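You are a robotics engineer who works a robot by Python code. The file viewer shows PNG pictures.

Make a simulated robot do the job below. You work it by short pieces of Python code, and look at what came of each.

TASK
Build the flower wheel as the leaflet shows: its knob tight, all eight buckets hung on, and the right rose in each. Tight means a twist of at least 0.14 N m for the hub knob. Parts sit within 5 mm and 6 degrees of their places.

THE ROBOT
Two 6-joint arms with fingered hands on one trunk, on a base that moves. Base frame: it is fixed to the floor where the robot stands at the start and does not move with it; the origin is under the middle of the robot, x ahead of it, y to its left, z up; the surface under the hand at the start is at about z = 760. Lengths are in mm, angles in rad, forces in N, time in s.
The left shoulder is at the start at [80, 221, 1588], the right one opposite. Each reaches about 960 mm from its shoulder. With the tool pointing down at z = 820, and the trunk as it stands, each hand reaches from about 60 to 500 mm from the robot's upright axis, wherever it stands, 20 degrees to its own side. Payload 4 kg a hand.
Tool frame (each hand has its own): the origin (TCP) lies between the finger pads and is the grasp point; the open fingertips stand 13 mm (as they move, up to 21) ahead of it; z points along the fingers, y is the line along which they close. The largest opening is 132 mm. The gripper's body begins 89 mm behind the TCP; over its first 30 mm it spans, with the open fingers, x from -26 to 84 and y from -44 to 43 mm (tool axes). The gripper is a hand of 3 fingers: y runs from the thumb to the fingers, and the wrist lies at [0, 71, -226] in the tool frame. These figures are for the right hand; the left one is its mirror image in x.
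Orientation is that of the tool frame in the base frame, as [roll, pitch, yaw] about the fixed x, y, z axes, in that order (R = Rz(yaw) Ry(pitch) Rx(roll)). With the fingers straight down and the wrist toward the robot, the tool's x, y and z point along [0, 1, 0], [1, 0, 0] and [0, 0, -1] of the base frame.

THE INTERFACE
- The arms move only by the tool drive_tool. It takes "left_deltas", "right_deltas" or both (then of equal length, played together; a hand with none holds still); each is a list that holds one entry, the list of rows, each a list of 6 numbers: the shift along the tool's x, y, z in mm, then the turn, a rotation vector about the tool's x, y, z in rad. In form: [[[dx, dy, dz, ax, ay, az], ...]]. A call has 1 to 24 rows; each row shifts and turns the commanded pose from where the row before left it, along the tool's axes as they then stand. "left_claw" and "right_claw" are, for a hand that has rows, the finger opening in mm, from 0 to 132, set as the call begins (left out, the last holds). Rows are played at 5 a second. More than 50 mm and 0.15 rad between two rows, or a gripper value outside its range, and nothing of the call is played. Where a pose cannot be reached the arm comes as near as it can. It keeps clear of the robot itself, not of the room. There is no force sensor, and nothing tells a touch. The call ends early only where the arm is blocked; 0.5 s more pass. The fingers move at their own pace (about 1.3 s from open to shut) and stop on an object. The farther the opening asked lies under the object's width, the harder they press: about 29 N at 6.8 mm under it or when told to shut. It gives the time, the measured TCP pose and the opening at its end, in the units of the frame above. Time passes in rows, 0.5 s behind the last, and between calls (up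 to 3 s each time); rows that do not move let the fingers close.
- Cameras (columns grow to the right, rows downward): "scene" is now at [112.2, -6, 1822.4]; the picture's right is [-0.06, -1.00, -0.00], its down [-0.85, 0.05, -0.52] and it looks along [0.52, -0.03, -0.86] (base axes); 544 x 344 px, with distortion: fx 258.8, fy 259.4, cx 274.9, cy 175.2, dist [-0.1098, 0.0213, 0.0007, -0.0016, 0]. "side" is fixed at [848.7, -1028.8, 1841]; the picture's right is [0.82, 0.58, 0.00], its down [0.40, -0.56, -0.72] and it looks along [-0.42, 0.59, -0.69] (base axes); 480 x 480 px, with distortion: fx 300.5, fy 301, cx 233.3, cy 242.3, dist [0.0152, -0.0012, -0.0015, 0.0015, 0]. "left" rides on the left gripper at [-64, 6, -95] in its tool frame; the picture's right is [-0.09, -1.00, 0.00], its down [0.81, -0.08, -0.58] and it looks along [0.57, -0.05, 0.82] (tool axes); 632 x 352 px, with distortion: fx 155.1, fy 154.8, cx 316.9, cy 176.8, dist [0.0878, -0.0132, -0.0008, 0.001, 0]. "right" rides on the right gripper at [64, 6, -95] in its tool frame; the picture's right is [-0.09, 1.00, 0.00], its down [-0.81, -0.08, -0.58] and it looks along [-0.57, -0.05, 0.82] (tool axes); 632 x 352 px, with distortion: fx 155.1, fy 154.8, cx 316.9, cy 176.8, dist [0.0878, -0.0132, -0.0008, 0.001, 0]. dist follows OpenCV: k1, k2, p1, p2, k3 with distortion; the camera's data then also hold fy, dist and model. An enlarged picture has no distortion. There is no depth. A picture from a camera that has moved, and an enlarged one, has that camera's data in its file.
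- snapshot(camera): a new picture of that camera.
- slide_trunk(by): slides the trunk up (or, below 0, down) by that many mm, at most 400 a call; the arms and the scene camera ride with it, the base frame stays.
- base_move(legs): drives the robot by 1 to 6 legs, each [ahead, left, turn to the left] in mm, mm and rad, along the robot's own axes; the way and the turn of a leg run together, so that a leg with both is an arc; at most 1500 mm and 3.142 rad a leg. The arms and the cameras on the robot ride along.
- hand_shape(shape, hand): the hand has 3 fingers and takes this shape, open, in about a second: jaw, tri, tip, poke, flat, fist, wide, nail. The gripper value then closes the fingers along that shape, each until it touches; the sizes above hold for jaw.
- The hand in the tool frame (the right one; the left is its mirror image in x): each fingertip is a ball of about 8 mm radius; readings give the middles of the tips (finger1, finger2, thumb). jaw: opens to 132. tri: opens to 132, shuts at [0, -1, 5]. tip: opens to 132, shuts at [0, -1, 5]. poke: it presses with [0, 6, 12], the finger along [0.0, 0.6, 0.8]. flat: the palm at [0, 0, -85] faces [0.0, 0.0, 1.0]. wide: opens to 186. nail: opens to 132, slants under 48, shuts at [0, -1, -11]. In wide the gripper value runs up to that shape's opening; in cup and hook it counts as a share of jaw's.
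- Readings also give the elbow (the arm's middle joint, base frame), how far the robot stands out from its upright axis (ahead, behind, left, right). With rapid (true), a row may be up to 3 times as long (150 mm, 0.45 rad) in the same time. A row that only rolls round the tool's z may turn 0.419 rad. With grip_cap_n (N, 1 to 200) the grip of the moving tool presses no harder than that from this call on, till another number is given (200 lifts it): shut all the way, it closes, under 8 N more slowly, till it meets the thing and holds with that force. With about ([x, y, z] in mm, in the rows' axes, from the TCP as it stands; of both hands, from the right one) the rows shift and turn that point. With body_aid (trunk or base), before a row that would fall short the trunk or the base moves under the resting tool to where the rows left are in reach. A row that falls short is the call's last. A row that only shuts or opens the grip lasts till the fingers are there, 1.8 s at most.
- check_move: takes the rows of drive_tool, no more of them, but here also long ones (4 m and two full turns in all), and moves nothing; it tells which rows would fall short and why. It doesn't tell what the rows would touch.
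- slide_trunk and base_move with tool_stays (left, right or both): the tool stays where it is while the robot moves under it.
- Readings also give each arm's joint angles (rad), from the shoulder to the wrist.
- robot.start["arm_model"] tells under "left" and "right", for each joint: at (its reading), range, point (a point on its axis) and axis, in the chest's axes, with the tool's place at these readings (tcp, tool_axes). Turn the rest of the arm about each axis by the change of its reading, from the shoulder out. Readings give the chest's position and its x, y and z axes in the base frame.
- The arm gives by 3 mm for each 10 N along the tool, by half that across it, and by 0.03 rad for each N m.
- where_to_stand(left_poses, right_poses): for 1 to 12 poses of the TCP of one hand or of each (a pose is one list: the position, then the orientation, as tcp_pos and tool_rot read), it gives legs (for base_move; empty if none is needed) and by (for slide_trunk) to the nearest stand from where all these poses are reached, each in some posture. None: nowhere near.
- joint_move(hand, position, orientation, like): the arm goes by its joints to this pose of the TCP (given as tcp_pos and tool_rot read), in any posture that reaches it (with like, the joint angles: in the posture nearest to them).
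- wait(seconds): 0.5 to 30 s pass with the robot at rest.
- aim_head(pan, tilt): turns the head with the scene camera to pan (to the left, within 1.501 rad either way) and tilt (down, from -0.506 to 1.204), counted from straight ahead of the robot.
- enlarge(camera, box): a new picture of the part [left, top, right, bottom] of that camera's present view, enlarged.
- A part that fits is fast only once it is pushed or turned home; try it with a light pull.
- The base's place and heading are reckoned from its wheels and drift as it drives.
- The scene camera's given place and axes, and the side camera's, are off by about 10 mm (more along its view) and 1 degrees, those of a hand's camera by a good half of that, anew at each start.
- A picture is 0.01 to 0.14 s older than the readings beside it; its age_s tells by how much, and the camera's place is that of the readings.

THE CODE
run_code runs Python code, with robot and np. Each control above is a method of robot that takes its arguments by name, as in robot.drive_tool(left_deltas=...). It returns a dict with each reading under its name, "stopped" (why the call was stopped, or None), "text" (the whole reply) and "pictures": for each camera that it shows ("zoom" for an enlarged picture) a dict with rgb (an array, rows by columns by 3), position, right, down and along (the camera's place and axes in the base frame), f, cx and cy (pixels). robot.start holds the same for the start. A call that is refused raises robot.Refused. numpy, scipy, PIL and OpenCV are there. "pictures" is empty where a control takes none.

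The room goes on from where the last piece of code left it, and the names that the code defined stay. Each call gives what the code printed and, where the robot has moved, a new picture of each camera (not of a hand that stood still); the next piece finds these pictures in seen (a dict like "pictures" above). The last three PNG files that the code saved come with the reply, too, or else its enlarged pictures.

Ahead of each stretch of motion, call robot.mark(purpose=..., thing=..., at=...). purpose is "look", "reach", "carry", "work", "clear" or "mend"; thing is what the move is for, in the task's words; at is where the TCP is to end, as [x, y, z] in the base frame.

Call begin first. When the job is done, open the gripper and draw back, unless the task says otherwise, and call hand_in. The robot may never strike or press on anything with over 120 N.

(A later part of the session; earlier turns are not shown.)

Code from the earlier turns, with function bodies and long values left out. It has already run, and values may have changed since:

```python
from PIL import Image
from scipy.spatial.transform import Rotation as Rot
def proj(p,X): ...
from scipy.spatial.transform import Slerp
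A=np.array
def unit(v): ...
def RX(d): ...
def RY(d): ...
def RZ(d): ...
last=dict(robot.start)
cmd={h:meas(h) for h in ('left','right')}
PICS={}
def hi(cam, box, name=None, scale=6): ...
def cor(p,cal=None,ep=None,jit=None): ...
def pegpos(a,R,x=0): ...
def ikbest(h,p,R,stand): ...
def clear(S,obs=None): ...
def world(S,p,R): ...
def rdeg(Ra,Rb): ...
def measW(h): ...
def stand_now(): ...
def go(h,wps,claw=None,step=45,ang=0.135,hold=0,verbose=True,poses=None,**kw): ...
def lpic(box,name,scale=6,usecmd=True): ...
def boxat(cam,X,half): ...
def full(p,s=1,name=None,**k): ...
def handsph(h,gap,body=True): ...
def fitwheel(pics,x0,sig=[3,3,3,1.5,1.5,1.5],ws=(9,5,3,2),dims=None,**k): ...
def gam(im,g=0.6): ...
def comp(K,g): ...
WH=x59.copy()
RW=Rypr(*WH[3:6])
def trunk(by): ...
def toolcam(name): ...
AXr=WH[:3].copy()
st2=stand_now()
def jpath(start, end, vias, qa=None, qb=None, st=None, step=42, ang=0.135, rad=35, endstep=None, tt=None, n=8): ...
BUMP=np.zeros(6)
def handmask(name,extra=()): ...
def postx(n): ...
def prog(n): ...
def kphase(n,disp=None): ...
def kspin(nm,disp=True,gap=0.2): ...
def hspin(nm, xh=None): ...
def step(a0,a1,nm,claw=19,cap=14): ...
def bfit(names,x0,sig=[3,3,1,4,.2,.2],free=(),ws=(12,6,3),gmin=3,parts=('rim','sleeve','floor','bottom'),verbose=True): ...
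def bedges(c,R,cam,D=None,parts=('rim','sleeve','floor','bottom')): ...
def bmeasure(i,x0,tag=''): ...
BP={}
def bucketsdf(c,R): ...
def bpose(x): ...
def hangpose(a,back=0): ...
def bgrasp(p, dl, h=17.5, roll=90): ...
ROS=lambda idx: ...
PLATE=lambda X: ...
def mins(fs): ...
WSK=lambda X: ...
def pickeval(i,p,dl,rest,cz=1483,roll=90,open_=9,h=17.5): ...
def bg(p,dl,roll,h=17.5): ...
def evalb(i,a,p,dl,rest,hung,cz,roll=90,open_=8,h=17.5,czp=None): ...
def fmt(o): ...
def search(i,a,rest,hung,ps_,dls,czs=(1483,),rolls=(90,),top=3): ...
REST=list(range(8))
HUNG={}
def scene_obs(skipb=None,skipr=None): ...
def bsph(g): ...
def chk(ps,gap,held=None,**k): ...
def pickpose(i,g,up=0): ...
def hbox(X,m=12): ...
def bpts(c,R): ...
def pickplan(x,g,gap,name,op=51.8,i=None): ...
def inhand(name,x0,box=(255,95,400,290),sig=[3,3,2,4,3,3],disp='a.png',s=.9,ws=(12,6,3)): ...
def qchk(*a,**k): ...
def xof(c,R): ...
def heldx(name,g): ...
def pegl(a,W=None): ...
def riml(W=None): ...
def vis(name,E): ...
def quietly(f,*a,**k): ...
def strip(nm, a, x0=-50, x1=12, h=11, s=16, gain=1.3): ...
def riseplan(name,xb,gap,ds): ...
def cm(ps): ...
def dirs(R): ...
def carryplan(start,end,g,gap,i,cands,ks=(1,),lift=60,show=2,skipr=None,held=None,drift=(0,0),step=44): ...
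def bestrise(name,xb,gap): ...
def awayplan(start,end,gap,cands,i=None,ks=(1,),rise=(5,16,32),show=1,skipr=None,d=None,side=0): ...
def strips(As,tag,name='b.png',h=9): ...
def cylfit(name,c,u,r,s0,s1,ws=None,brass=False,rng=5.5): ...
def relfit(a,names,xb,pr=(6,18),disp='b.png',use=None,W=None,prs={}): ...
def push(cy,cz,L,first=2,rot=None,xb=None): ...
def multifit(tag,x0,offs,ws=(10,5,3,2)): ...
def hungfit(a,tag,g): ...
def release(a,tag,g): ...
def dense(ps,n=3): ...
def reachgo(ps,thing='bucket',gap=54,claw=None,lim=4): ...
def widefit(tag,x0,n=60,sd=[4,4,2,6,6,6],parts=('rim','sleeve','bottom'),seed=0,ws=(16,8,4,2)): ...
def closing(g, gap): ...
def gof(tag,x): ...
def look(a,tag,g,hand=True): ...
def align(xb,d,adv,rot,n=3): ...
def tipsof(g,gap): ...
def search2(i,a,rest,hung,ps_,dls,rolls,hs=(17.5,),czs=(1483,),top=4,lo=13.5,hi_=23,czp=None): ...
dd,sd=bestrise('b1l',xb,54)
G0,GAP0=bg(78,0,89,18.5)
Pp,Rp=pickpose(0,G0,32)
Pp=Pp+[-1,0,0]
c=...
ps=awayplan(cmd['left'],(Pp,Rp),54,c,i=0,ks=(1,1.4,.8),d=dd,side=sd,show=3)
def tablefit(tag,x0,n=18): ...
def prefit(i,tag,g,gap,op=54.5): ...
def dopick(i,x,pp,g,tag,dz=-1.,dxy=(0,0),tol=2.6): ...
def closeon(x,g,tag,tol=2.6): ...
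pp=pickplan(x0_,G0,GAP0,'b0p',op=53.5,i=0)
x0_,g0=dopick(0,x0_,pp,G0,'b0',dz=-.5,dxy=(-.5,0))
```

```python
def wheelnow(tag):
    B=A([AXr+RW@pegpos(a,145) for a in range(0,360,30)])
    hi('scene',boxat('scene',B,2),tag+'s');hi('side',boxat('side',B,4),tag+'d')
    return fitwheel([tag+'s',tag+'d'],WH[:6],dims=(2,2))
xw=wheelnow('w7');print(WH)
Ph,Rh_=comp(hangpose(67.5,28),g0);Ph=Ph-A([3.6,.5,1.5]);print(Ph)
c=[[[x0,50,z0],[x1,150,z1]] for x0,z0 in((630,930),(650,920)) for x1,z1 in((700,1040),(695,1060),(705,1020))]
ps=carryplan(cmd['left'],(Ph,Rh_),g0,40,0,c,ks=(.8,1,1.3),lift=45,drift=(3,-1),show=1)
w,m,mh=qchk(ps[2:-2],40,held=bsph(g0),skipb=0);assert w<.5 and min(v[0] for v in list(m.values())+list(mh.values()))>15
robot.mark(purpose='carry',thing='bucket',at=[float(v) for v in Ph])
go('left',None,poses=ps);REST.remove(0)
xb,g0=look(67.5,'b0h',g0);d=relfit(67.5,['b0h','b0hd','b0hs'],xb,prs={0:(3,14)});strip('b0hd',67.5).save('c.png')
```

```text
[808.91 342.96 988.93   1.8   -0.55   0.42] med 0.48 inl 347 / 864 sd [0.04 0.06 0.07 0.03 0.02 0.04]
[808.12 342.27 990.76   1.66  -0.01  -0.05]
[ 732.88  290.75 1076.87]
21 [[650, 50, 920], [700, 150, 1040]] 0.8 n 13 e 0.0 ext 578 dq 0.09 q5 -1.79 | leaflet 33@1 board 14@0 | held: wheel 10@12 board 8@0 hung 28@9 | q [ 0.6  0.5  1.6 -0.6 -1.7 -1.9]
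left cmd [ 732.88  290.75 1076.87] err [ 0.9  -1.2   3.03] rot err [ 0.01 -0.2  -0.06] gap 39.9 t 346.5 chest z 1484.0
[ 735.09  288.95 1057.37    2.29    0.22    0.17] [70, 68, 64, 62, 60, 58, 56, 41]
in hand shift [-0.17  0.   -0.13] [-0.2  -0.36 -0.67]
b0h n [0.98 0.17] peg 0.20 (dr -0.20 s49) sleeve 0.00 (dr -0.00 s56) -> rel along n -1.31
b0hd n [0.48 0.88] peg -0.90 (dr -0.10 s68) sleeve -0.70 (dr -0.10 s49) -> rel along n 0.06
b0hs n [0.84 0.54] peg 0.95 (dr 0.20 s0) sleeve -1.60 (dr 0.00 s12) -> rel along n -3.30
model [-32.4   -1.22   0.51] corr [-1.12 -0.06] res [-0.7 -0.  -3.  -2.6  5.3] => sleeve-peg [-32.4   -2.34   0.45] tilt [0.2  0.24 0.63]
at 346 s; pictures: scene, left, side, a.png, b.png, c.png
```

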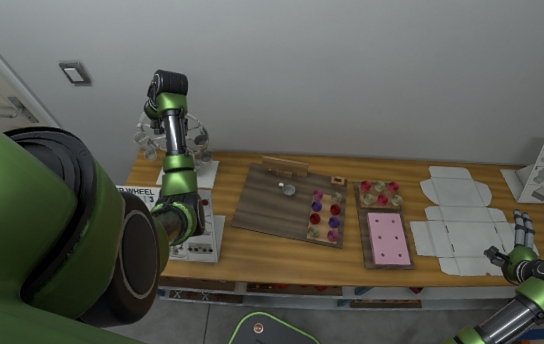

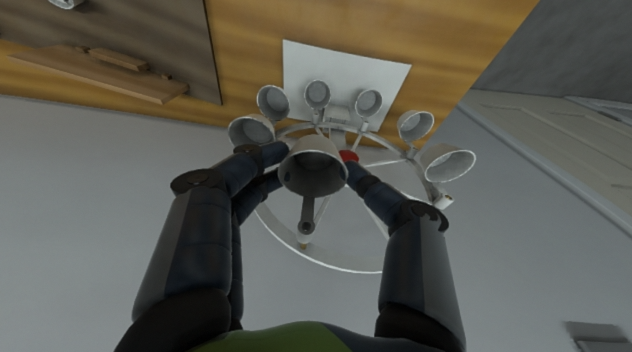

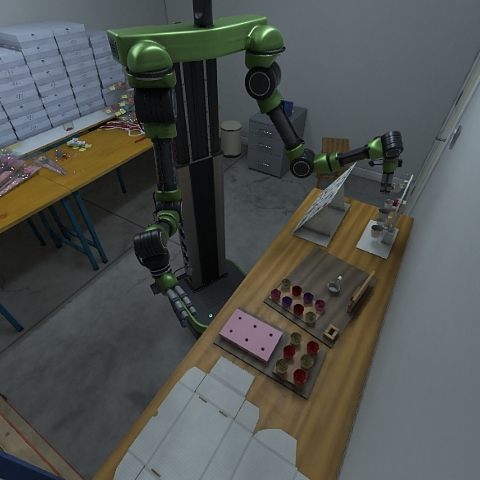

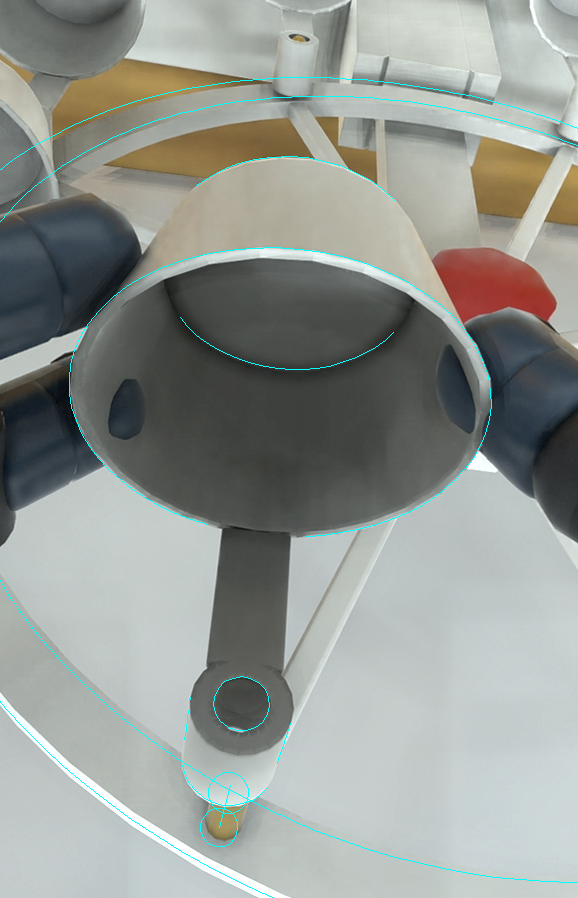

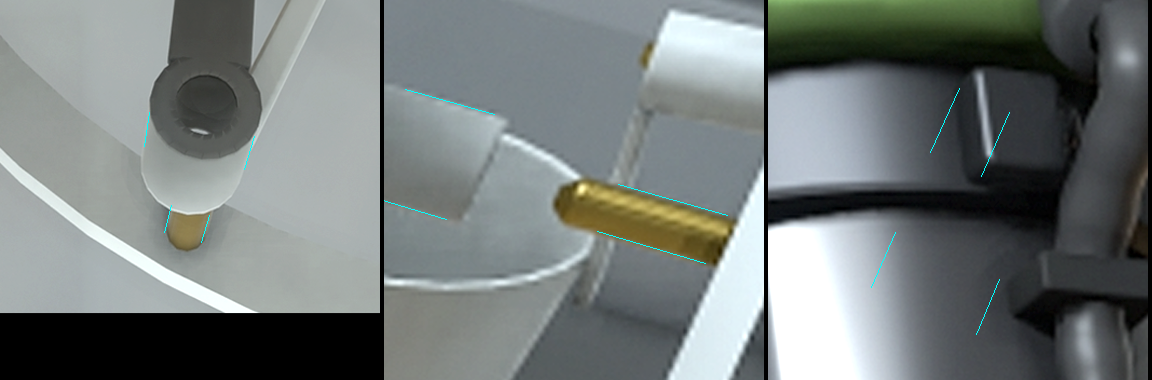

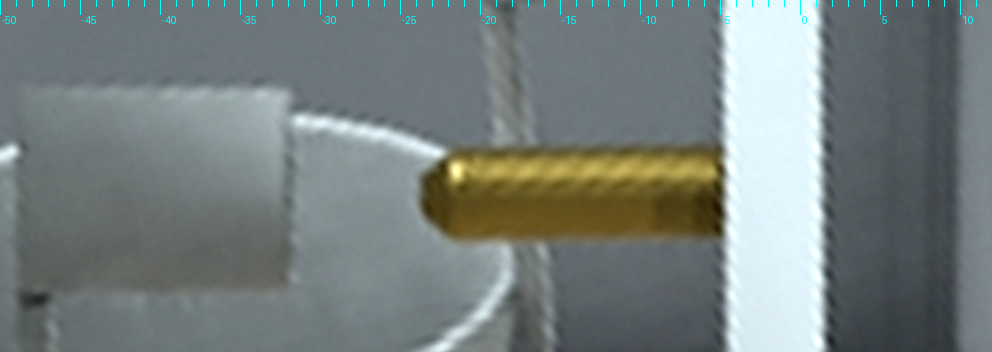

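```python
push(1.0,-.7,27.6,first=4)
xb,g0b=look(67.5,'b0j',g0);strip('b0jd',67.5).save('c.png')
```

```text
n 5 e 0.0 ext 580 dq 0.04 q5 -1.69 | wheel 21@4 | held:  | q [ 0.6  0.5  1.5 -0.6 -1.7 -1.9]
left cmd [ 760.44  292.55 1076.17] err [1.56 0.55 0.33] rot err [-0.36  0.05 -0.13] gap 39.6 t 348.0 chest z 1484.0
[ 763.04  291.59 1055.05    1.65   -1.11   -0.41] [93, 92, 88, 88, 88, 84, 69, 56]
in hand shift [ 0.26 -0.01 -0.31] [0.38 1.48 0.63]
at 348 s; pictures: scene, left, side, a.png, c.png
```

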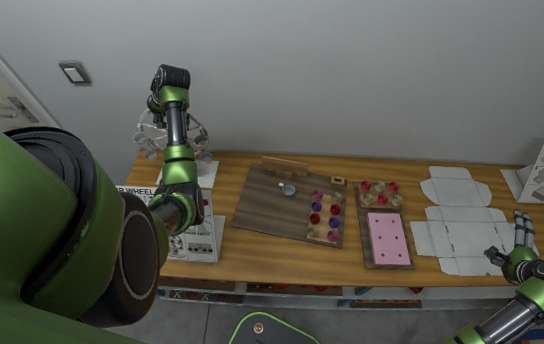

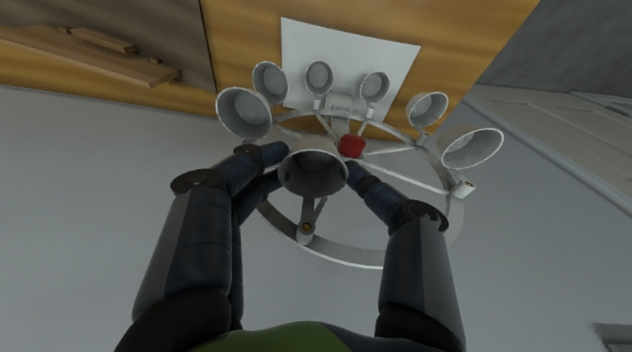

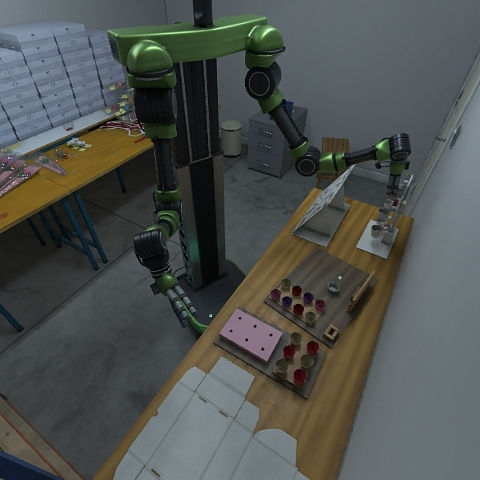

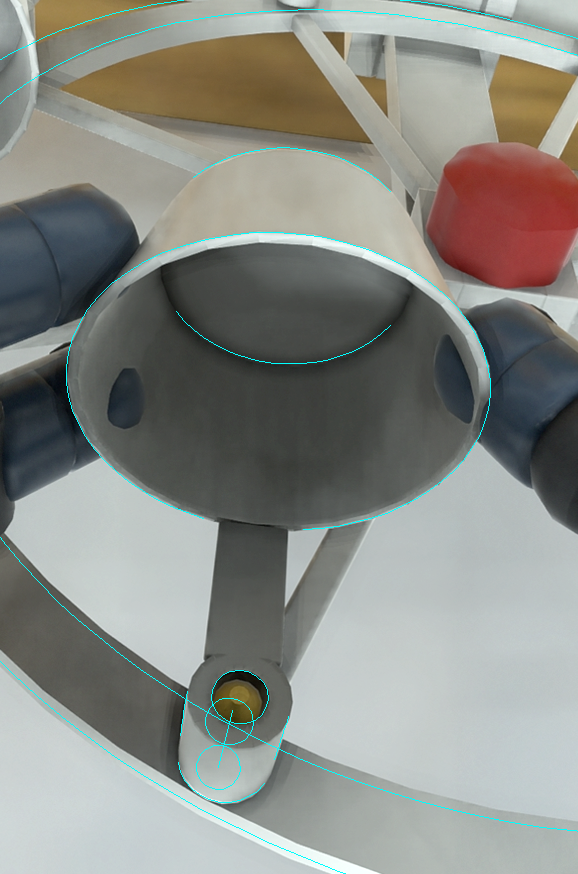

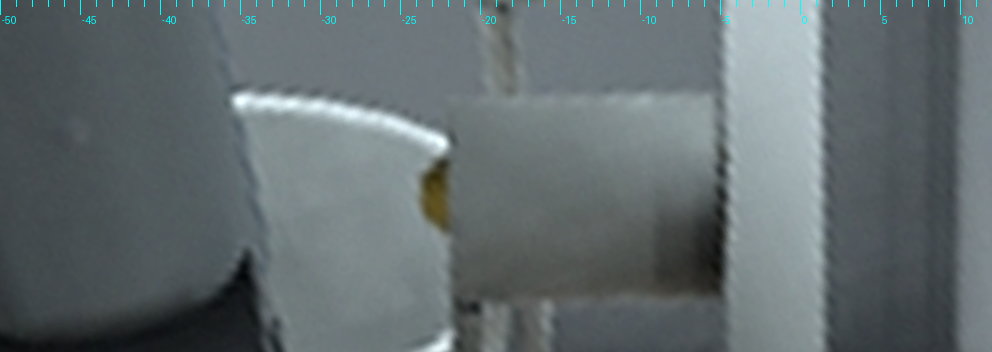

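```python
xb=release(67.5,'b0l',g0b);dd,sd=bestrise('b0l',xb,54)
r=search2(7,112.5,[7],list(HUNG),(66,70,74,78),(-42,-39,-36,-33),(80,83,86),hs=(16,18),czs=(1405,1395,1385,1375,1365),top=0,hi_=23.5)
def q5lift(t,up):
    g,gap=bg(t[1],t[2],t[3],t[4]);P,R=pickpose(7,g,up);q,e,Pj=ikbest('left',P,R,(st2[0],st2[1],t[5],st2[3]));return round(q[4],2),round(e,1)
for t in r[:14]: print('s %.2f'%t[0],t[1:7],'ext0 %.0f q5 %.2f wh %.0f strap %.0f'%(t[7]['ext0'],t[7]['q0'][4],t[7]['wh'],t[7]['strap']),q5lift(t,26))
x7n,L=bmeasure(7,BP[7],'n');print(x7n-BP[7])
```

```text
left cmd [ 760.44  292.55 1076.17] err [1.86 0.55 0.23] rot err [-0.36  0.05 -0.13] gap 53.4 t 349.2 chest z 1484.0
[ 765.81  291.5  1052.49    1.78   -4.22   -0.36] [73, 69, 61, 54, 48, 46, 37, 36, 28, 27, 27, 19]
nominal [ 764.65  291.34 1056.71]
rise dir 0 side 0.5 {'o': 1.8, 'w': 21.0, 'h': 40.2}
s 1.85 (70, -39, 80, 16, 1395, array([14.6, 22.7, 16. ])) ext0 714 q5 -1.85 wh 13 strap 16 (np.float64(-1.99), np.float64(0.0))
s 1.72 (70, -42, 80, 16, 1395, array([14.6, 22.7, 16. ])) ext0 710 q5 -1.86 wh 10 strap 14 (np.float64(-1.99), np.float64(0.0))
s 1.69 (74, -42, 80, 16, 1395, array([14.7, 21.2, 16. ])) ext0 713 q5 -1.86 wh 10 strap 15 (np.float64(-2.0), np.float64(0.0))
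s 1.64 (74, -42, 80, 18, 1395, array([16.7, 23.2, 18. ])) ext0 712 q5 -1.87 wh 10 strap 15 (np.float64(-2.0), np.float64(0.0))
s 1.51 (70, -39, 86, 18, 1395, array([14.4, 22.6, 18. ])) ext0 713 q5 -1.85 wh 9 strap 14 (np.float64(-1.99), np.float64(0.0))
s 1.40 (74, -42, 83, 16, 1395, array([13.8, 20.3, 16. ])) ext0 713 q5 -1.85 wh 8 strap 14 (np.float64(-1.99), np.float64(0.0))
s 1.37 (78, -39, 83, 16, 1385, array([14.1, 19. , 16. ])) ext0 714 q5 -1.89 wh 10 strap 16 (np.float64(-2.01), np.float64(8.1))
s 1.37 (74, -42, 83, 18, 1395, array([15.8, 22.4, 18. ])) ext0 712 q5 -1.86 wh 8 strap 14 (np.float64(-2.0), np.float64(0.0))
s 1.36 (74, -36, 83, 16, 1385, array([13.8, 20.3, 16. ])) ext0 714 q5 -1.89 wh 13 strap 16 (np.float64(-2.01), np.float64(8.7))
s 1.32 (78, -39, 80, 16, 1385, array([14.7, 19.6, 16. ])) ext0 714 q5 -1.89 wh 12 strap 17 (np.float64(-2.01), np.float64(10.2))
s 1.30 (74, -36, 80, 16, 1385, array([14.7, 21.2, 16. ])) ext0 714 q5 -1.90 wh 14 strap 18 (np.float64(-2.01), np.float64(10.6))
s 1.28 (78, -39, 86, 18, 1385, array([15.4, 20.4, 18. ])) ext0 713 q5 -1.90 wh 8 strap 15 (np.float64(-2.01), np.float64(8.3))
s 1.28 (74, -36, 86, 18, 1385, array([14.9, 21.5, 18. ])) ext0 713 q5 -1.90 wh 11 strap 16 (np.float64(-2.01), np.float64(9.2))
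s 1.27 (70, -36, 86, 18, 1385, array([14.4, 22.6, 18. ])) ext0 712 q5 -1.90 wh 11 strap 15 (np.float64(-2.01), np.float64(7.6))
[ 724.6  -120.89  767.43   81.19    0.     -0.  ] med 0.43 inl 226 / 256 sd [0.03 0.03 0.04 0.08 0.   0.  ]
[-0.05 -0.   -0.02 -0.07 -0.   -0.  ]
at 349 s; pictures: scene, left, side, c.png, a.png
```

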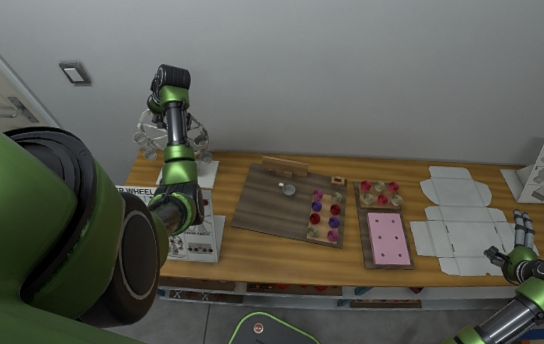

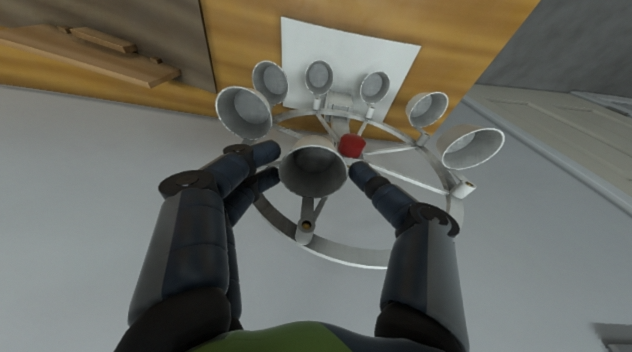

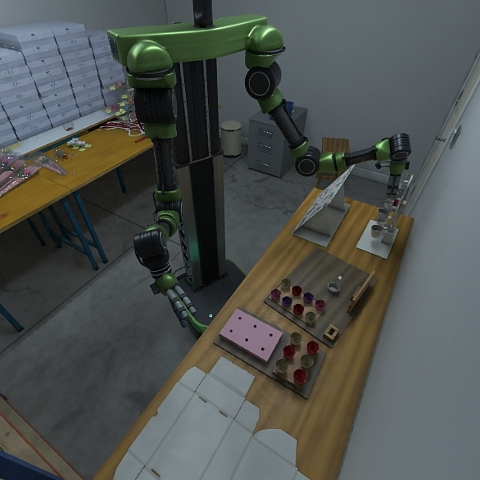

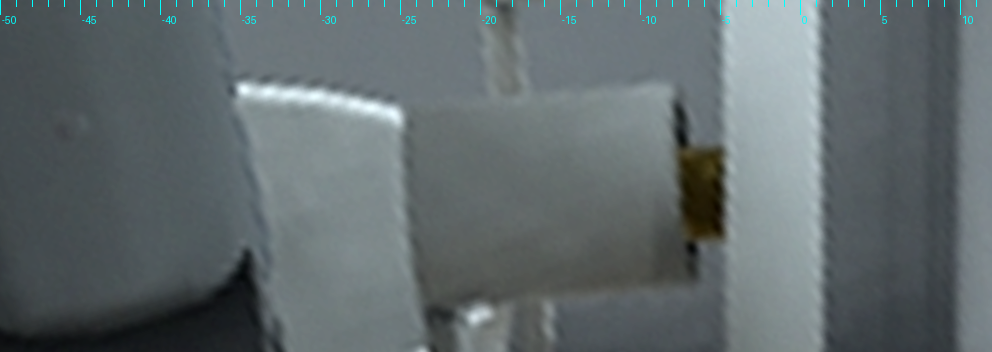

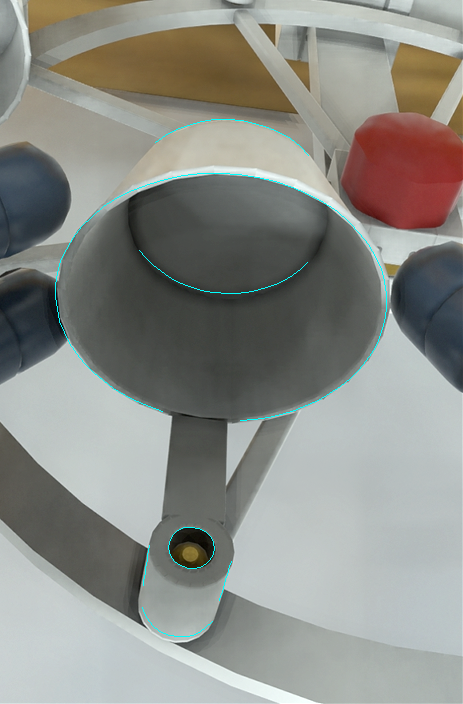

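```python
G7,GAP7=bg(70,-41,83,17.5);print(tipsof(G7,GAP7),fmt(evalb(7,112.5,70,-41,REST,list(HUNG),1392,83,open_=11,h=17.5)))
Pp,Rp=pickpose(7,G7,25);DZ=1392-last['chest position'][2];print(DZ,Pp)
end=(Pp-[0,0,DZ],Rp);print(ikbest('left',*end,stand_now())[:2])
c=[[o,[x1,120,z1],[712,-90,935]] for o in([-25,-10,5],) for x1,z1 in((700,1060),(700,1030))]
for b in(0,.15,.3):
    BUMP[4]=b;ps=awayplan(cmd['left'],end,54,c,i=7,ks=(1,1.4,2),d=dd,side=sd,show=1)
BUMP[:]=0
```

```text
[15.03 23.17 17.5 ] oth 935 ros 39 strap 14 lf 86 lfb 84 lf0 180 wh 9 hung 27 ext0 709 ext 573 q0 [-0.2  0.7  0.6 -0.4 -1.9 -0.1] q [ 0.9  0.7  1.5 -0.  -1.5 -2.6]
-92.0 [ 719.21 -122.94  814.61]
(array([-0.17,  0.67,  0.74, -0.45, -1.99, -0.17]), np.float64(0.004491591135317622))
-87 [[-25, -10, 5], [700, 120, 1060], [712, -90, 935]] 1 n 14 e 43.4 ext 696 dq 0.34 q5 -2.01 | wheel 21@0 hung 2@0 | held:  | q [-0.2  0.7  0.7 -0.5 -2.  -0.2]
Traceback (most recent call last):
  File "code255", line 6, in <module>
    BUMP[4]=b;ps=awayplan(cmd['left'],end,54,c,i=7,ks=(1,1.4,2),d=dd,side=sd,show=1)
                 ~~~~~~~~^^^^^^^^^^^^^^^^^^^^^^^^^^^^^^^^^^^^^^^^^^^^^^^^^^^^^^^^^^^
  File "code223", line 19, in awayplan
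    assert res[0][0]>4
           ^^^^^^^^^^^
AssertionError
at 349 s; pictures: none, as the robot has not moved
```

```python
for nm,Q in(('yaw-6',RZ(-6)),('yaw+6',RZ(6)),('pitch-6',RZ(40)@RY(-6)@RZ(-40)),('roll+5',RZ(40)@RX(5)@RZ(-40))):
    q,e,Pj=ikbest('left',end[0],Q@Rp,stand_now());print(nm,q.round(2),round(e,1),round(np.linalg.norm(Pj[4]-Pj[1])))
Rp2=RZ(-7)@Rp;end=(Pp-[0,0,DZ],Rp2)
for b in(0.1,.2,.3):
    BUMP[4]=b
    try: ps=awayplan(cmd['left'],end,54,c,i=7,ks=(1,1.4,2),d=dd,side=sd,show=1)
    except AssertionError: pass
BUMP[:]=0
```

```text
yaw-6 [-0.17  0.62  0.82 -0.51 -1.97 -0.28] 0.0 688
yaw+6 [-0.16  0.72  0.65 -0.39 -1.99 -0.06] 0.0 704
pitch-6 [-0.2   0.64  0.76 -0.52 -1.98 -0.1 ] 0.0 694
roll+5 [-0.18  0.79  0.48 -0.46 -1.95 -0.13] 0.0 714
13 [[-25, -10, 5], [700, 120, 1060], [712, -90, 935]] 2 n 14 e 4.1 ext 686 dq 0.37 q5 -2.01 | wheel 21@0 hung 2@0 | held:  | q [-0.2  0.6  0.8 -0.5 -2.  -0.3]
13 [[-25, -10, 5], [700, 120, 1060], [712, -90, 935]] 1.4 n 14 e 3.5 ext 686 dq 0.37 q5 -2.01 | wheel 21@0 hung 2@0 | held:  | q [-0.2  0.6  0.8 -0.5 -2.  -0.3]
13 [[-25, -10, 5], [700, 120, 1060], [712, -90, 935]] 1 n 14 e 4.3 ext 686 dq 0.37 q5 -2.01 | wheel 21@0 hung 2@0 | held:  | q [-0.2  0.6  0.8 -0.5 -2.  -0.3]
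at 349 s; pictures: none, as the robot has not moved
```

```python
Rp2=RZ(-5)@RZ(40)@RX(3)@RZ(-40)@Rp;end=(Pp-[0,0,DZ],Rp2);print(ikbest('left',*end,stand_now())[:2])
c=[[o,[x1,130,z1],[705,-30,905]] for o in([-25,-10,5],) for x1,z1 in((700,1040),(700,1010))]
BUMP[4]=.15;ps=awayplan(cmd['left'],end,54,c,i=7,ks=(1,1.4,2),d=dd,side=sd,show=2);BUMP[:]=0
t=cm(ps)
```

```text
(array([-0.18,  0.68,  0.7 , -0.52, -1.98, -0.25]), np.float64(0.008722274929184058))
11 [[-25, -10, 5], [700, 130, 1040], [705, -30, 905]] 1 n 15 e 0.0 ext 700 dq 0.31 q5 -2.00 | wheel 21@0 hung 2@0 | held:  | q [-0.2  0.7  0.7 -0.5 -2.  -0.2]
11 [[-25, -10, 5], [700, 130, 1040], [705, -30, 905]] 1.4 n 15 e 0.0 ext 700 dq 0.34 q5 -1.98 | wheel 21@0 hung 2@0 | held:  | q [-0.2  0.7  0.7 -0.5 -2.  -0.2]
every row is in reach
left fingertips at the last pose, as now bent (base frame): [[738.0, -151.0, 899.0], [756.0, -137.0, 907.0], [700.0, -92.0, 904.0]]
at 349 s; pictures: scene, side
```

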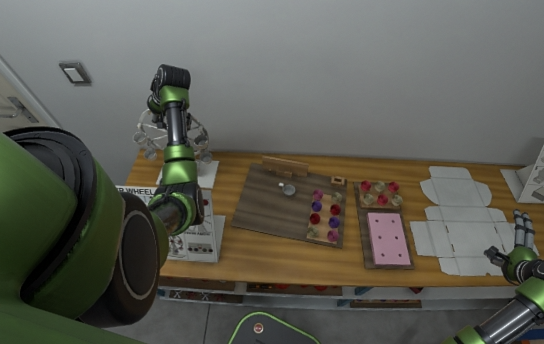

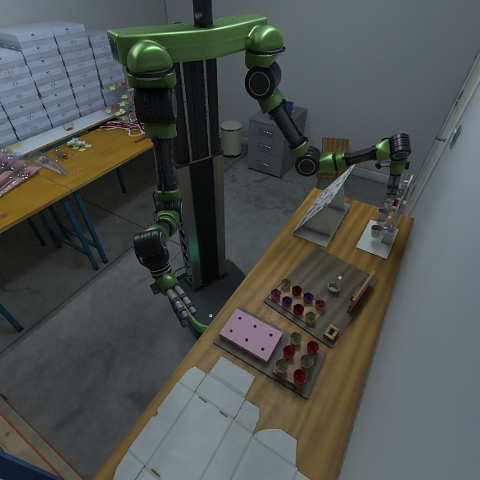

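```python
print('right hand',measW('right')[0])
robot.mark(purpose='reach',thing='bucket',at=[float(v) for v in Pp])
go('left',None,poses=ps)
P_,R_=measW('left');H=handsph('left',54);ob=scene_obs()
cl=[clear(world(H,P_+[0,0,DZ*t],R_),ob) for t in(.7,.85,1.)];print([{k:round(v) for k,v in c_.items() if v<30} for c_ in cl]);assert min(min(c_.values()) for c_ in cl)>3
trunk(DZ)
x7,pp=prefit(7,'b7p',G7,GAP7);strips(list(HUNG),'s7')
```

```text
right hand [ 460.44 -727.66 1088.4 ]
left cmd [ 719.21 -122.94  906.61] err [ 5.13 -3.38  0.19] rot err [ 0.03 -0.06  0.13] gap 53.9 t 352.9 chest z 1483.9
[{'buckets': 17}, {'buckets': 13}, {'board': 30, 'buckets': 8}]
trunk 1483.9 -> 1393.5 err [ 5.63 -2.48  0.29] [ 0.03 -0.06 -0.04] t 354.5
[ 723.31 -118.23  768.67   81.12   -0.24   -0.13] [124, 124, 123, 123, 123, 123, 123, 122]
shift [-1.3  2.7  1.2 -0.1 -0.2 -0.1]
own/oth/ros [(24, 6.7, 957.0, 42.5), (18, 3.1, 957.0, 41.6), (12, 2.2, 957.0, 42.2), (6, 2.7, 957.0, 42.9), (0, 4.1, 957.0, 43.1)]
at 355 s; pictures: scene, right, left, side, a.png, b.png
```

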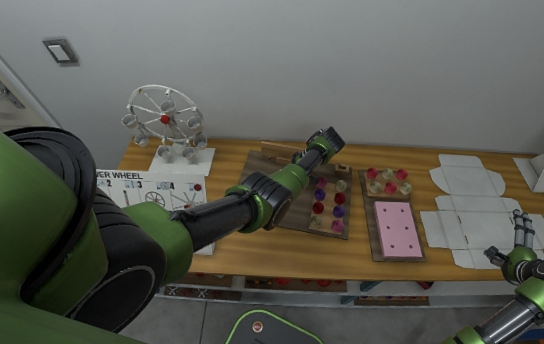

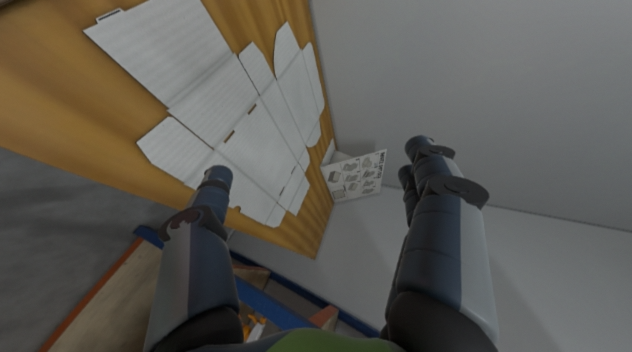

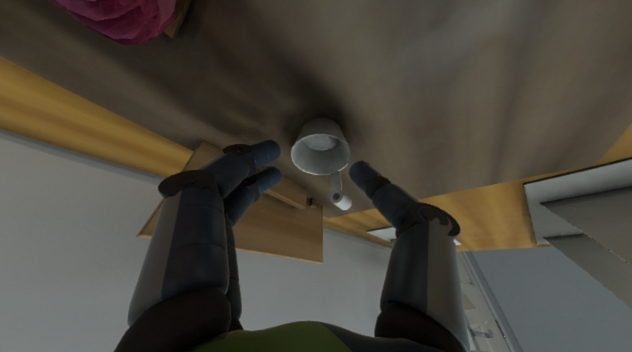

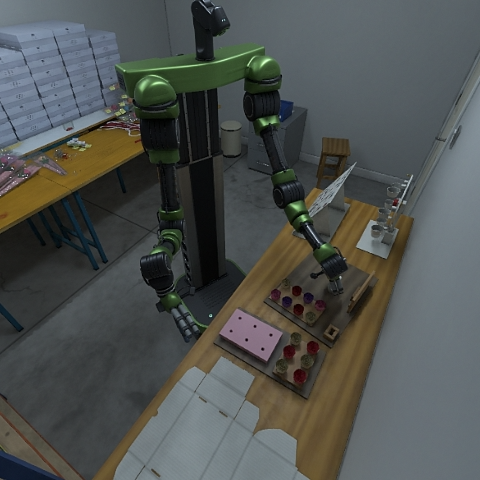

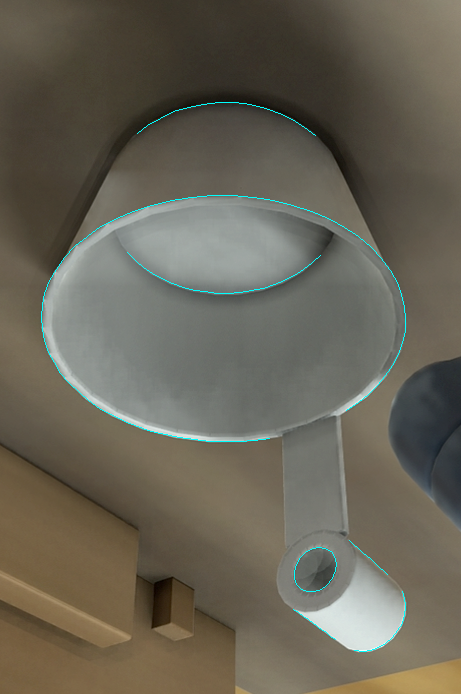

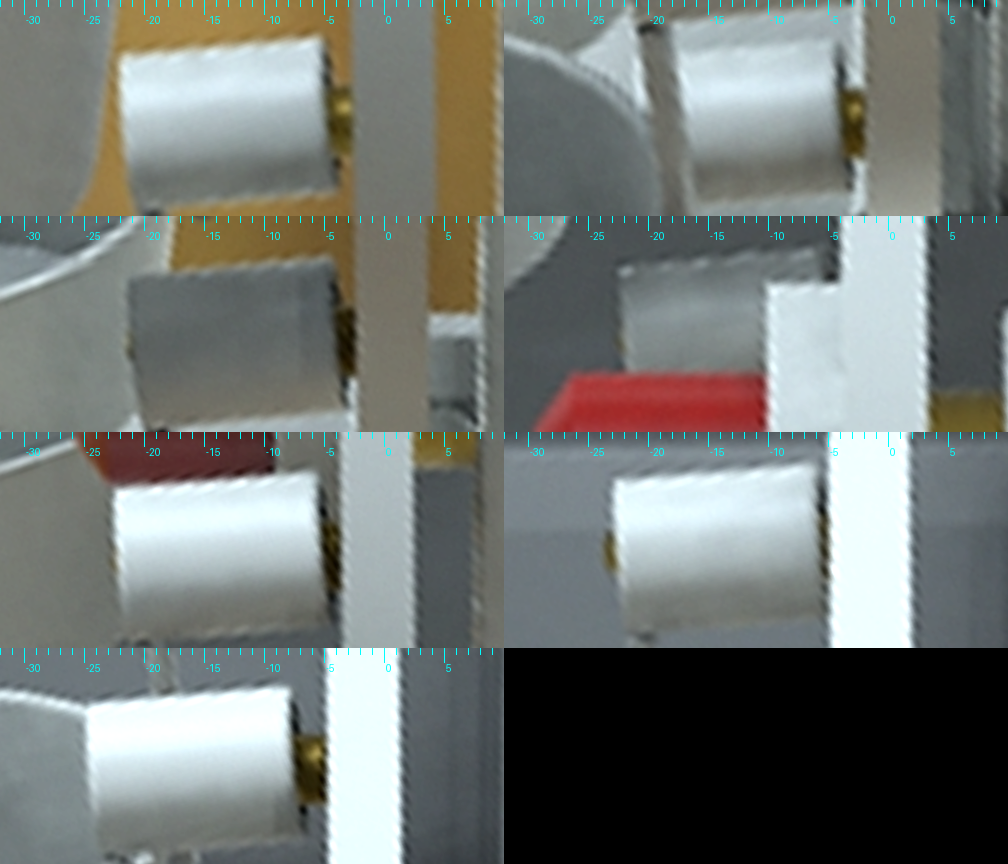

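```python
print([ (k,PICS[k]['cam'],PICS[k]['rgb'].shape[:2]) for k in list(PICS)[:40]])
t=cm([(pp[0][0],pp[0][1]),pp[1]]);print(pp[1][0],ikbest('left',*pp[1],stand_now())[:2])
```

```text
[('s1', 'scene', (651, 728)), ('d1', 'side', (684, 796)), ('r1', 'right', (398, 992)), ('s2', 'scene', (604, 1325)), ('d2', 'side', (918, 736)), ('l2', 'left', (604, 490)), ('l3', 'left', (410, 1086)), ('r3', 'right', (410, 1085)), ('s3', 'scene', (574, 441)), ('d3', 'side', (625, 686)), ('l0', 'left', (352, 632)), ('d4', 'side', (758, 1090)), ('s4', 'scene', (820, 607)), ('s5', 'scene', (361, 1077)), ('r4', 'right', (256, 387)), ('d6', 'side', (598, 599)), ('l5', 'left', (581, 987)), ('l6', 'left', (762, 828)), ('s7', 'scene', (802, 1371)), ('l7', 'left', (1036, 870)), ('l8', 'left', (421, 452)), ('l9', 'left', (598, 565)), ('l10', 'left', (1142, 937)), ('l11', 'left', (867, 616)), ('d11', 'side', (333, 332)), ('l12', 'left', (1053, 760)), ('s12', 'scene', (574, 495)), ('d12', 'side', (516, 429)), ('l13', 'left', (770, 501)), ('s13', 'scene', (574, 495)), ('s14', 'scene', (574, 495)), ('d14', 'side', (516, 429)), ('s15', 'scene', (574, 495)), ('d15', 'side', (516, 429)), ('l15', 'left', (770, 501)), ('s16', 'scene', (574, 495)), ('d16', 'side', (516, 429)), ('l16', 'left', (770, 501)), ('s17', 'scene', (574, 495)), ('d17', 'side', (516, 429))]
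every row is in reach
left fingertips at the last pose, as now bent (base frame): [[743.0, -143.0, 784.0], [758.0, -127.0, 792.0], [699.0, -87.0, 786.0]]
[ 719.39 -114.49  790.99] (array([-0.15,  0.68,  0.64, -0.45, -1.9 , -0.15]), np.float64(0.010439274815018544))
at 355 s; pictures: scene, side
```

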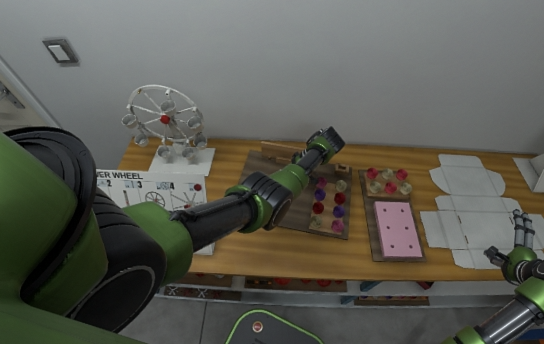

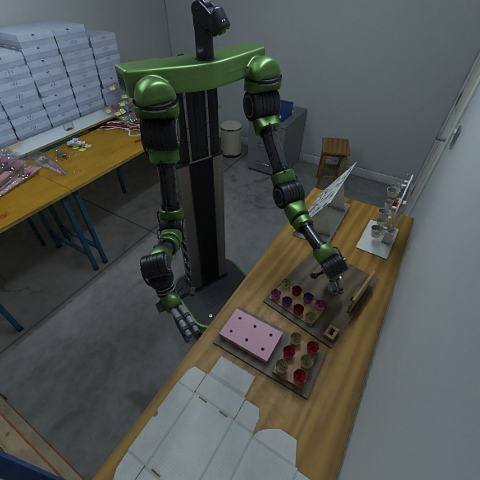

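```python
cands=[]
Lc=A([500,330,900.])
for k,p in PICS.items():
    if p['cam'] in('scene','left','right'):
        try:
            c_=cor(p);uv=proj(c_,A([Lc]))[0];z=(Lc-c_['position'])@c_['along'];H_,W_=p['rgb'].shape[:2]
            if z>0 and 0<uv[0]<W_ and 0<uv[1]<H_: cands.append((k,p['cam'],H_,W_,round(c_['f']/z,2)))
        except Exception as e: pass
print(cands);import os;print([f for f in os.listdir('.') if f.endswith('png')][:60])
```

```text
[('l0', 'left', 352, 632, np.float64(0.49)), ('s7', 'scene', 802, 1371, np.float64(1.4))]
['a.png', 'c.png', 'z0.png', 'z3.png', 'z1.png', 'z2.png', 'b.png']
at 355 s; pictures: none, as the robot has not moved
```

```python
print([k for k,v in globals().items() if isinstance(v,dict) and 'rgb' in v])
gam(full(PICS['s7'],1,gain=1.2),.9).save('a.png')
for i in range(4): print(Image.open('z%d.png'%i).size)
```

```text
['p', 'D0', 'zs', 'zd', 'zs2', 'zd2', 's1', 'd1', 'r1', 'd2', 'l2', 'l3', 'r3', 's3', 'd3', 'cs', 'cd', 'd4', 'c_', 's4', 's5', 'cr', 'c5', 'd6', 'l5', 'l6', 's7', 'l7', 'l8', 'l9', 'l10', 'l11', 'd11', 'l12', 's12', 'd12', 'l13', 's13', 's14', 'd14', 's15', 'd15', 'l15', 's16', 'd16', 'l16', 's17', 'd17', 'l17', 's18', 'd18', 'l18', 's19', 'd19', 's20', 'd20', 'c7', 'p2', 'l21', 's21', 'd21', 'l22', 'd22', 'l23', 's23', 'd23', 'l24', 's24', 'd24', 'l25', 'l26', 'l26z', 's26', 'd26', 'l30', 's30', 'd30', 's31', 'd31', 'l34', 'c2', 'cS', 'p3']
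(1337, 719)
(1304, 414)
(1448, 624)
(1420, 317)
at 355 s; pictures: a.png
```

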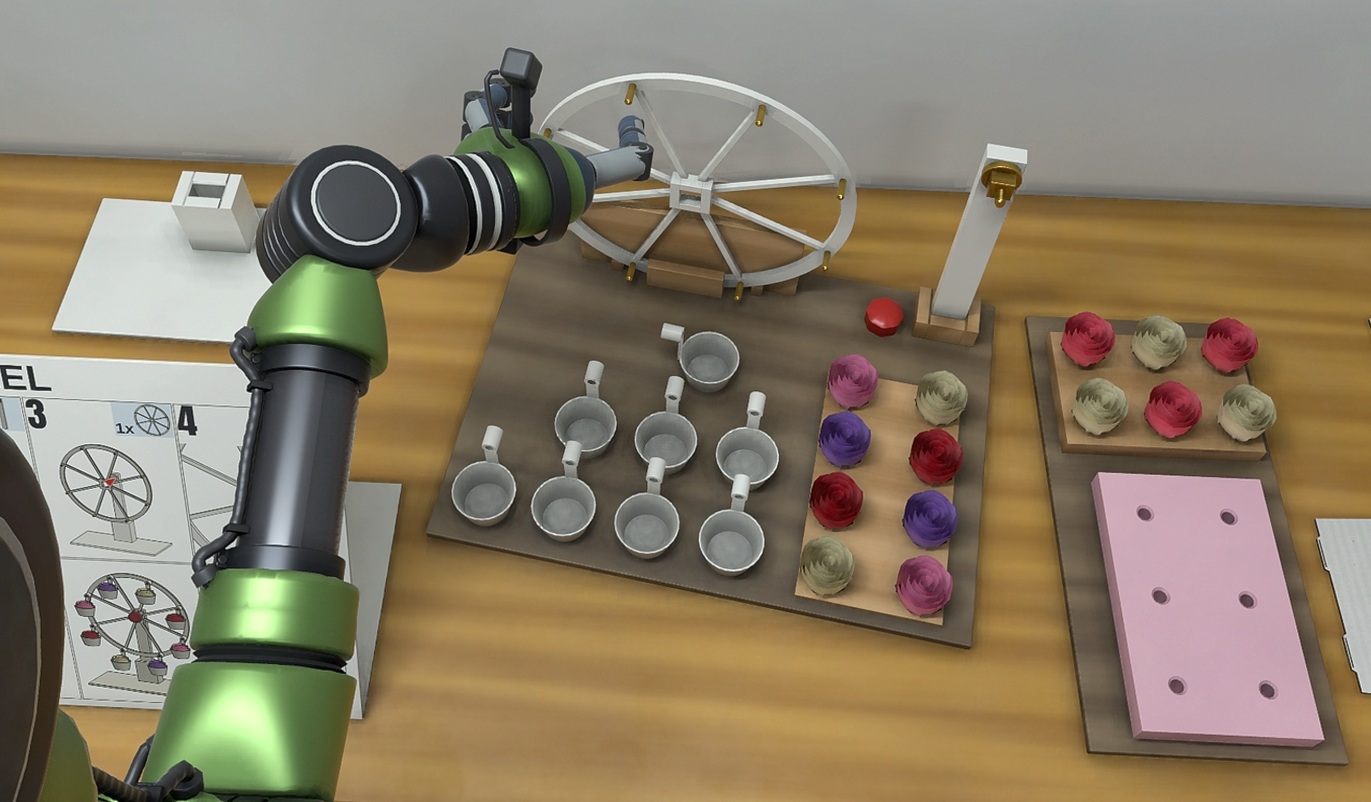

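```python
x7,g7=dopick(7,x7,pp,G7,'b7',dz=-.5,dxy=(0,-1))
```

```text
left cmd [ 719.39 -115.49  790.49] err [ 5.5  -2.23 -0.49] rot err [-0.02 -0.08  0.07] gap 53.9 t 356.4 chest z 1393.6
[ 723.55 -119.29  769.25   81.03   -0.13   -0.11] [110, 110, 110, 108, 107, 107, 106, 106]
tool-ideal [ 0.6  0.9 -1.1] fwd -0.1 [-0.09  0.03  0.17]
left cmd [ 719.39 -115.49  790.49] err [ 5.6  -1.93 -0.49] rot err [-0.02 -0.08  0.07] gap 38.7 t 358.0 chest z 1393.6
[ 722.72 -117.51  769.39   78.48   -1.69   -0.64] [89, 88, 88, 88, 87, 87, 87, 87]
tips r,az,z [[29.5, -138.6, 14.3], [29.2, -92.1, 20.8], [27.9, 51.3, 15.9]]
grasp-ideal [-0.2 -0.4 -1.2] [0.59 1.7  2.73]
at 358 s; pictures: scene, left, side, a.png
```

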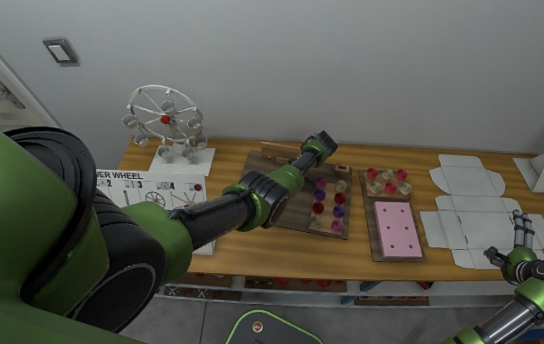

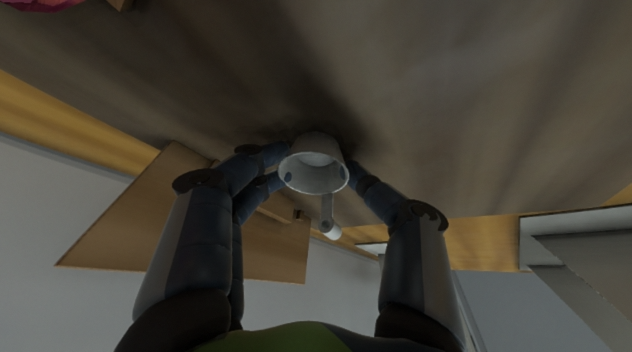

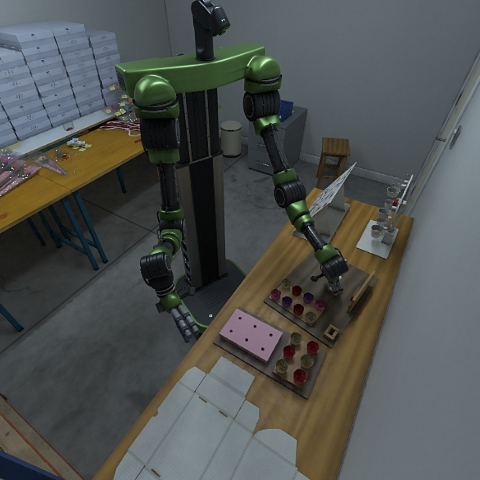

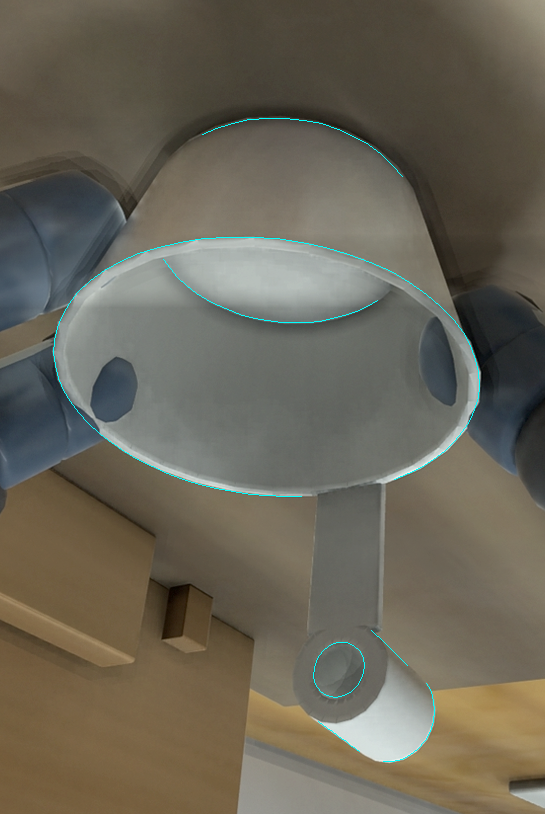

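```python
Ph,Rh_=comp(hangpose(112.5,27),g7);Ph=Ph-A([2.5,0,1.5]);print(Ph)
P,R=cmd['left'];res=[]
for b in(0,.1,.2):
  for v in([[705,-50,835],[700,110,980],[697,250,1075]],[[700,-60,830],[695,60,930],[695,200,1070],[700,350,1085]],[[700,-60,828],[690,130,1020],[690,300,1095]]):
    for k in(.8,1):
        BUMP[4]=b;w=[(P+[0,1,8],R),(P+[-2,10,19],RZ(-3)@R)]
        ps=w+jpath(w[-1],(Ph,Rh_),v,step=44,ang=.14,tt=lambda t:t**k);ps=ps[:-1]+[(ps[-1][0]*.75+ps[-2][0]*.25,Slerp([0,1],Rot.from_matrix([ps[-2][1],ps[-1][1]]))(.75).as_matrix()),ps[-1]]
        e,m,mh=qchk(ps[2:-2],39,held=bsph(g7),skipb=7);res.append((min([x[0] for x in m.values()]+[x[0] for x in mh.values()])-100*(e>.3)-20*b,b,v,k,ps))
BUMP[:]=0;res.sort(key=lambda t:-t[0])
for s,b,v,k,ps in res[:3]: print(s,b,v,k,end=' ');chk(ps,39,held=bsph(g7),skipb=7)
ps=res[0][-1];t=cm(ps+[(ps[-1][0]+RW@[29,0,0],ps[-1][1])])
```

```text
[ 733.67  389.5  1076.43]
17.0 0.1 [[700, -60, 828], [690, 130, 1020], [690, 300, 1095]] 0.8 n 18 e 0.0 ext 701 dq 0.29 q5 -2.00 | leaflet 37@8 wheel 39@16 board 15@0 hung 22@15 | held: wheel 8@17 board 9@0 hung 19@14 | q [ 0.9  0.6  1.6 -0.1 -1.5 -2.6]
16.0 0.2 [[700, -60, 828], [690, 130, 1020], [690, 300, 1095]] 0.8 n 18 e 0.0 ext 701 dq 0.30 q5 -1.99 | leaflet 26@8 wheel 39@16 board 15@0 hung 22@15 | held: wheel 8@17 board 9@0 hung 20@14 | q [ 0.9  0.6  1.6 -0.1 -1.5 -2.6]
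13.0 0.1 [[700, -60, 830], [695, 60, 930], [695, 200, 1070], [700, 350, 1085]] 0.8 n 18 e 0.0 ext 701 dq 0.29 q5 -2.01 | leaflet 34@8 board 15@0 hung 21@13 | held: wheel 8@17 board 9@0 hung 15@13 | q [ 0.9  0.6  1.6 -0.1 -1.5 -2.6]
every row is in reach
left fingertips at the last pose, as now bent (base frame): [[742.0, 373.0, 1069.0], [763.0, 364.0, 1077.0], [779.0, 416.0, 1071.0]]
at 358 s; pictures: scene, side
```

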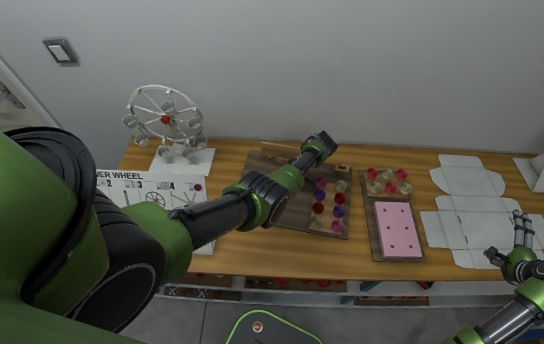

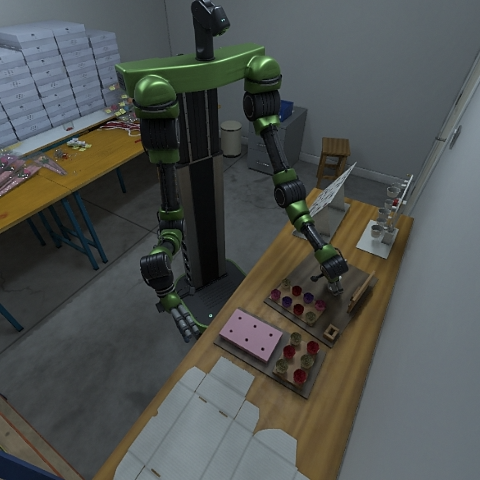

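```python
robot.mark(purpose='carry',thing='bucket',at=[float(v) for v in Ph])
go('left',None,poses=ps);REST.remove(7)
xb,g7=look(112.5,'b7h',g7);gof('b7h',xb);d=relfit(112.5,['b7h','b7hd','b7hs'],xb,prs={0:(3,14)});strip('b7hd',112.5).save('c.png')
```

```text
left cmd [ 733.67  389.5  1076.43] err [ 7.11 -2.69 -1.93] rot err [-0.26  0.06 -0.  ] gap 38.2 t 362.8 chest z 1394.3
[ 737.71  387.88 1054.97    1.61   -0.78   -0.73] [80, 80, 79, 79, 59, 53, 53, 50]
in hand shift [ 0.58 -0.01 -0.4 ] [0.45 0.82 0.12]
tips r,az,z [[28.2, -137.2, 14.1], [29.2, -90.9, 20.2], [28.3, 50.7, 15.4]]
b7h n [ 0.64 -0.77] peg 0.50 (dr -0.10 s106) sleeve -0.00 (dr -0.00 s137) -> rel along n -0.66
b7hd n [0.45 0.89] peg -0.85 (dr -0.10 s70) sleeve -1.20 (dr -0.20 s51) -> rel along n -2.03
b7hs n [0.72 0.69] peg -0.50 (dr -0.20 s55) sleeve -1.20 (dr -0.10 s93) -> rel along n -2.59
model [-27.86  -1.56  -1.09] corr [-0.82 -0.04] res [-0.5 -0.   0.  -0.2  0.3] => sleeve-peg [-27.86  -2.39  -1.13] tilt [-0.66 -0.78 -0.06]
at 363 s; pictures: scene, left, side, a.png, b.png, c.png
```

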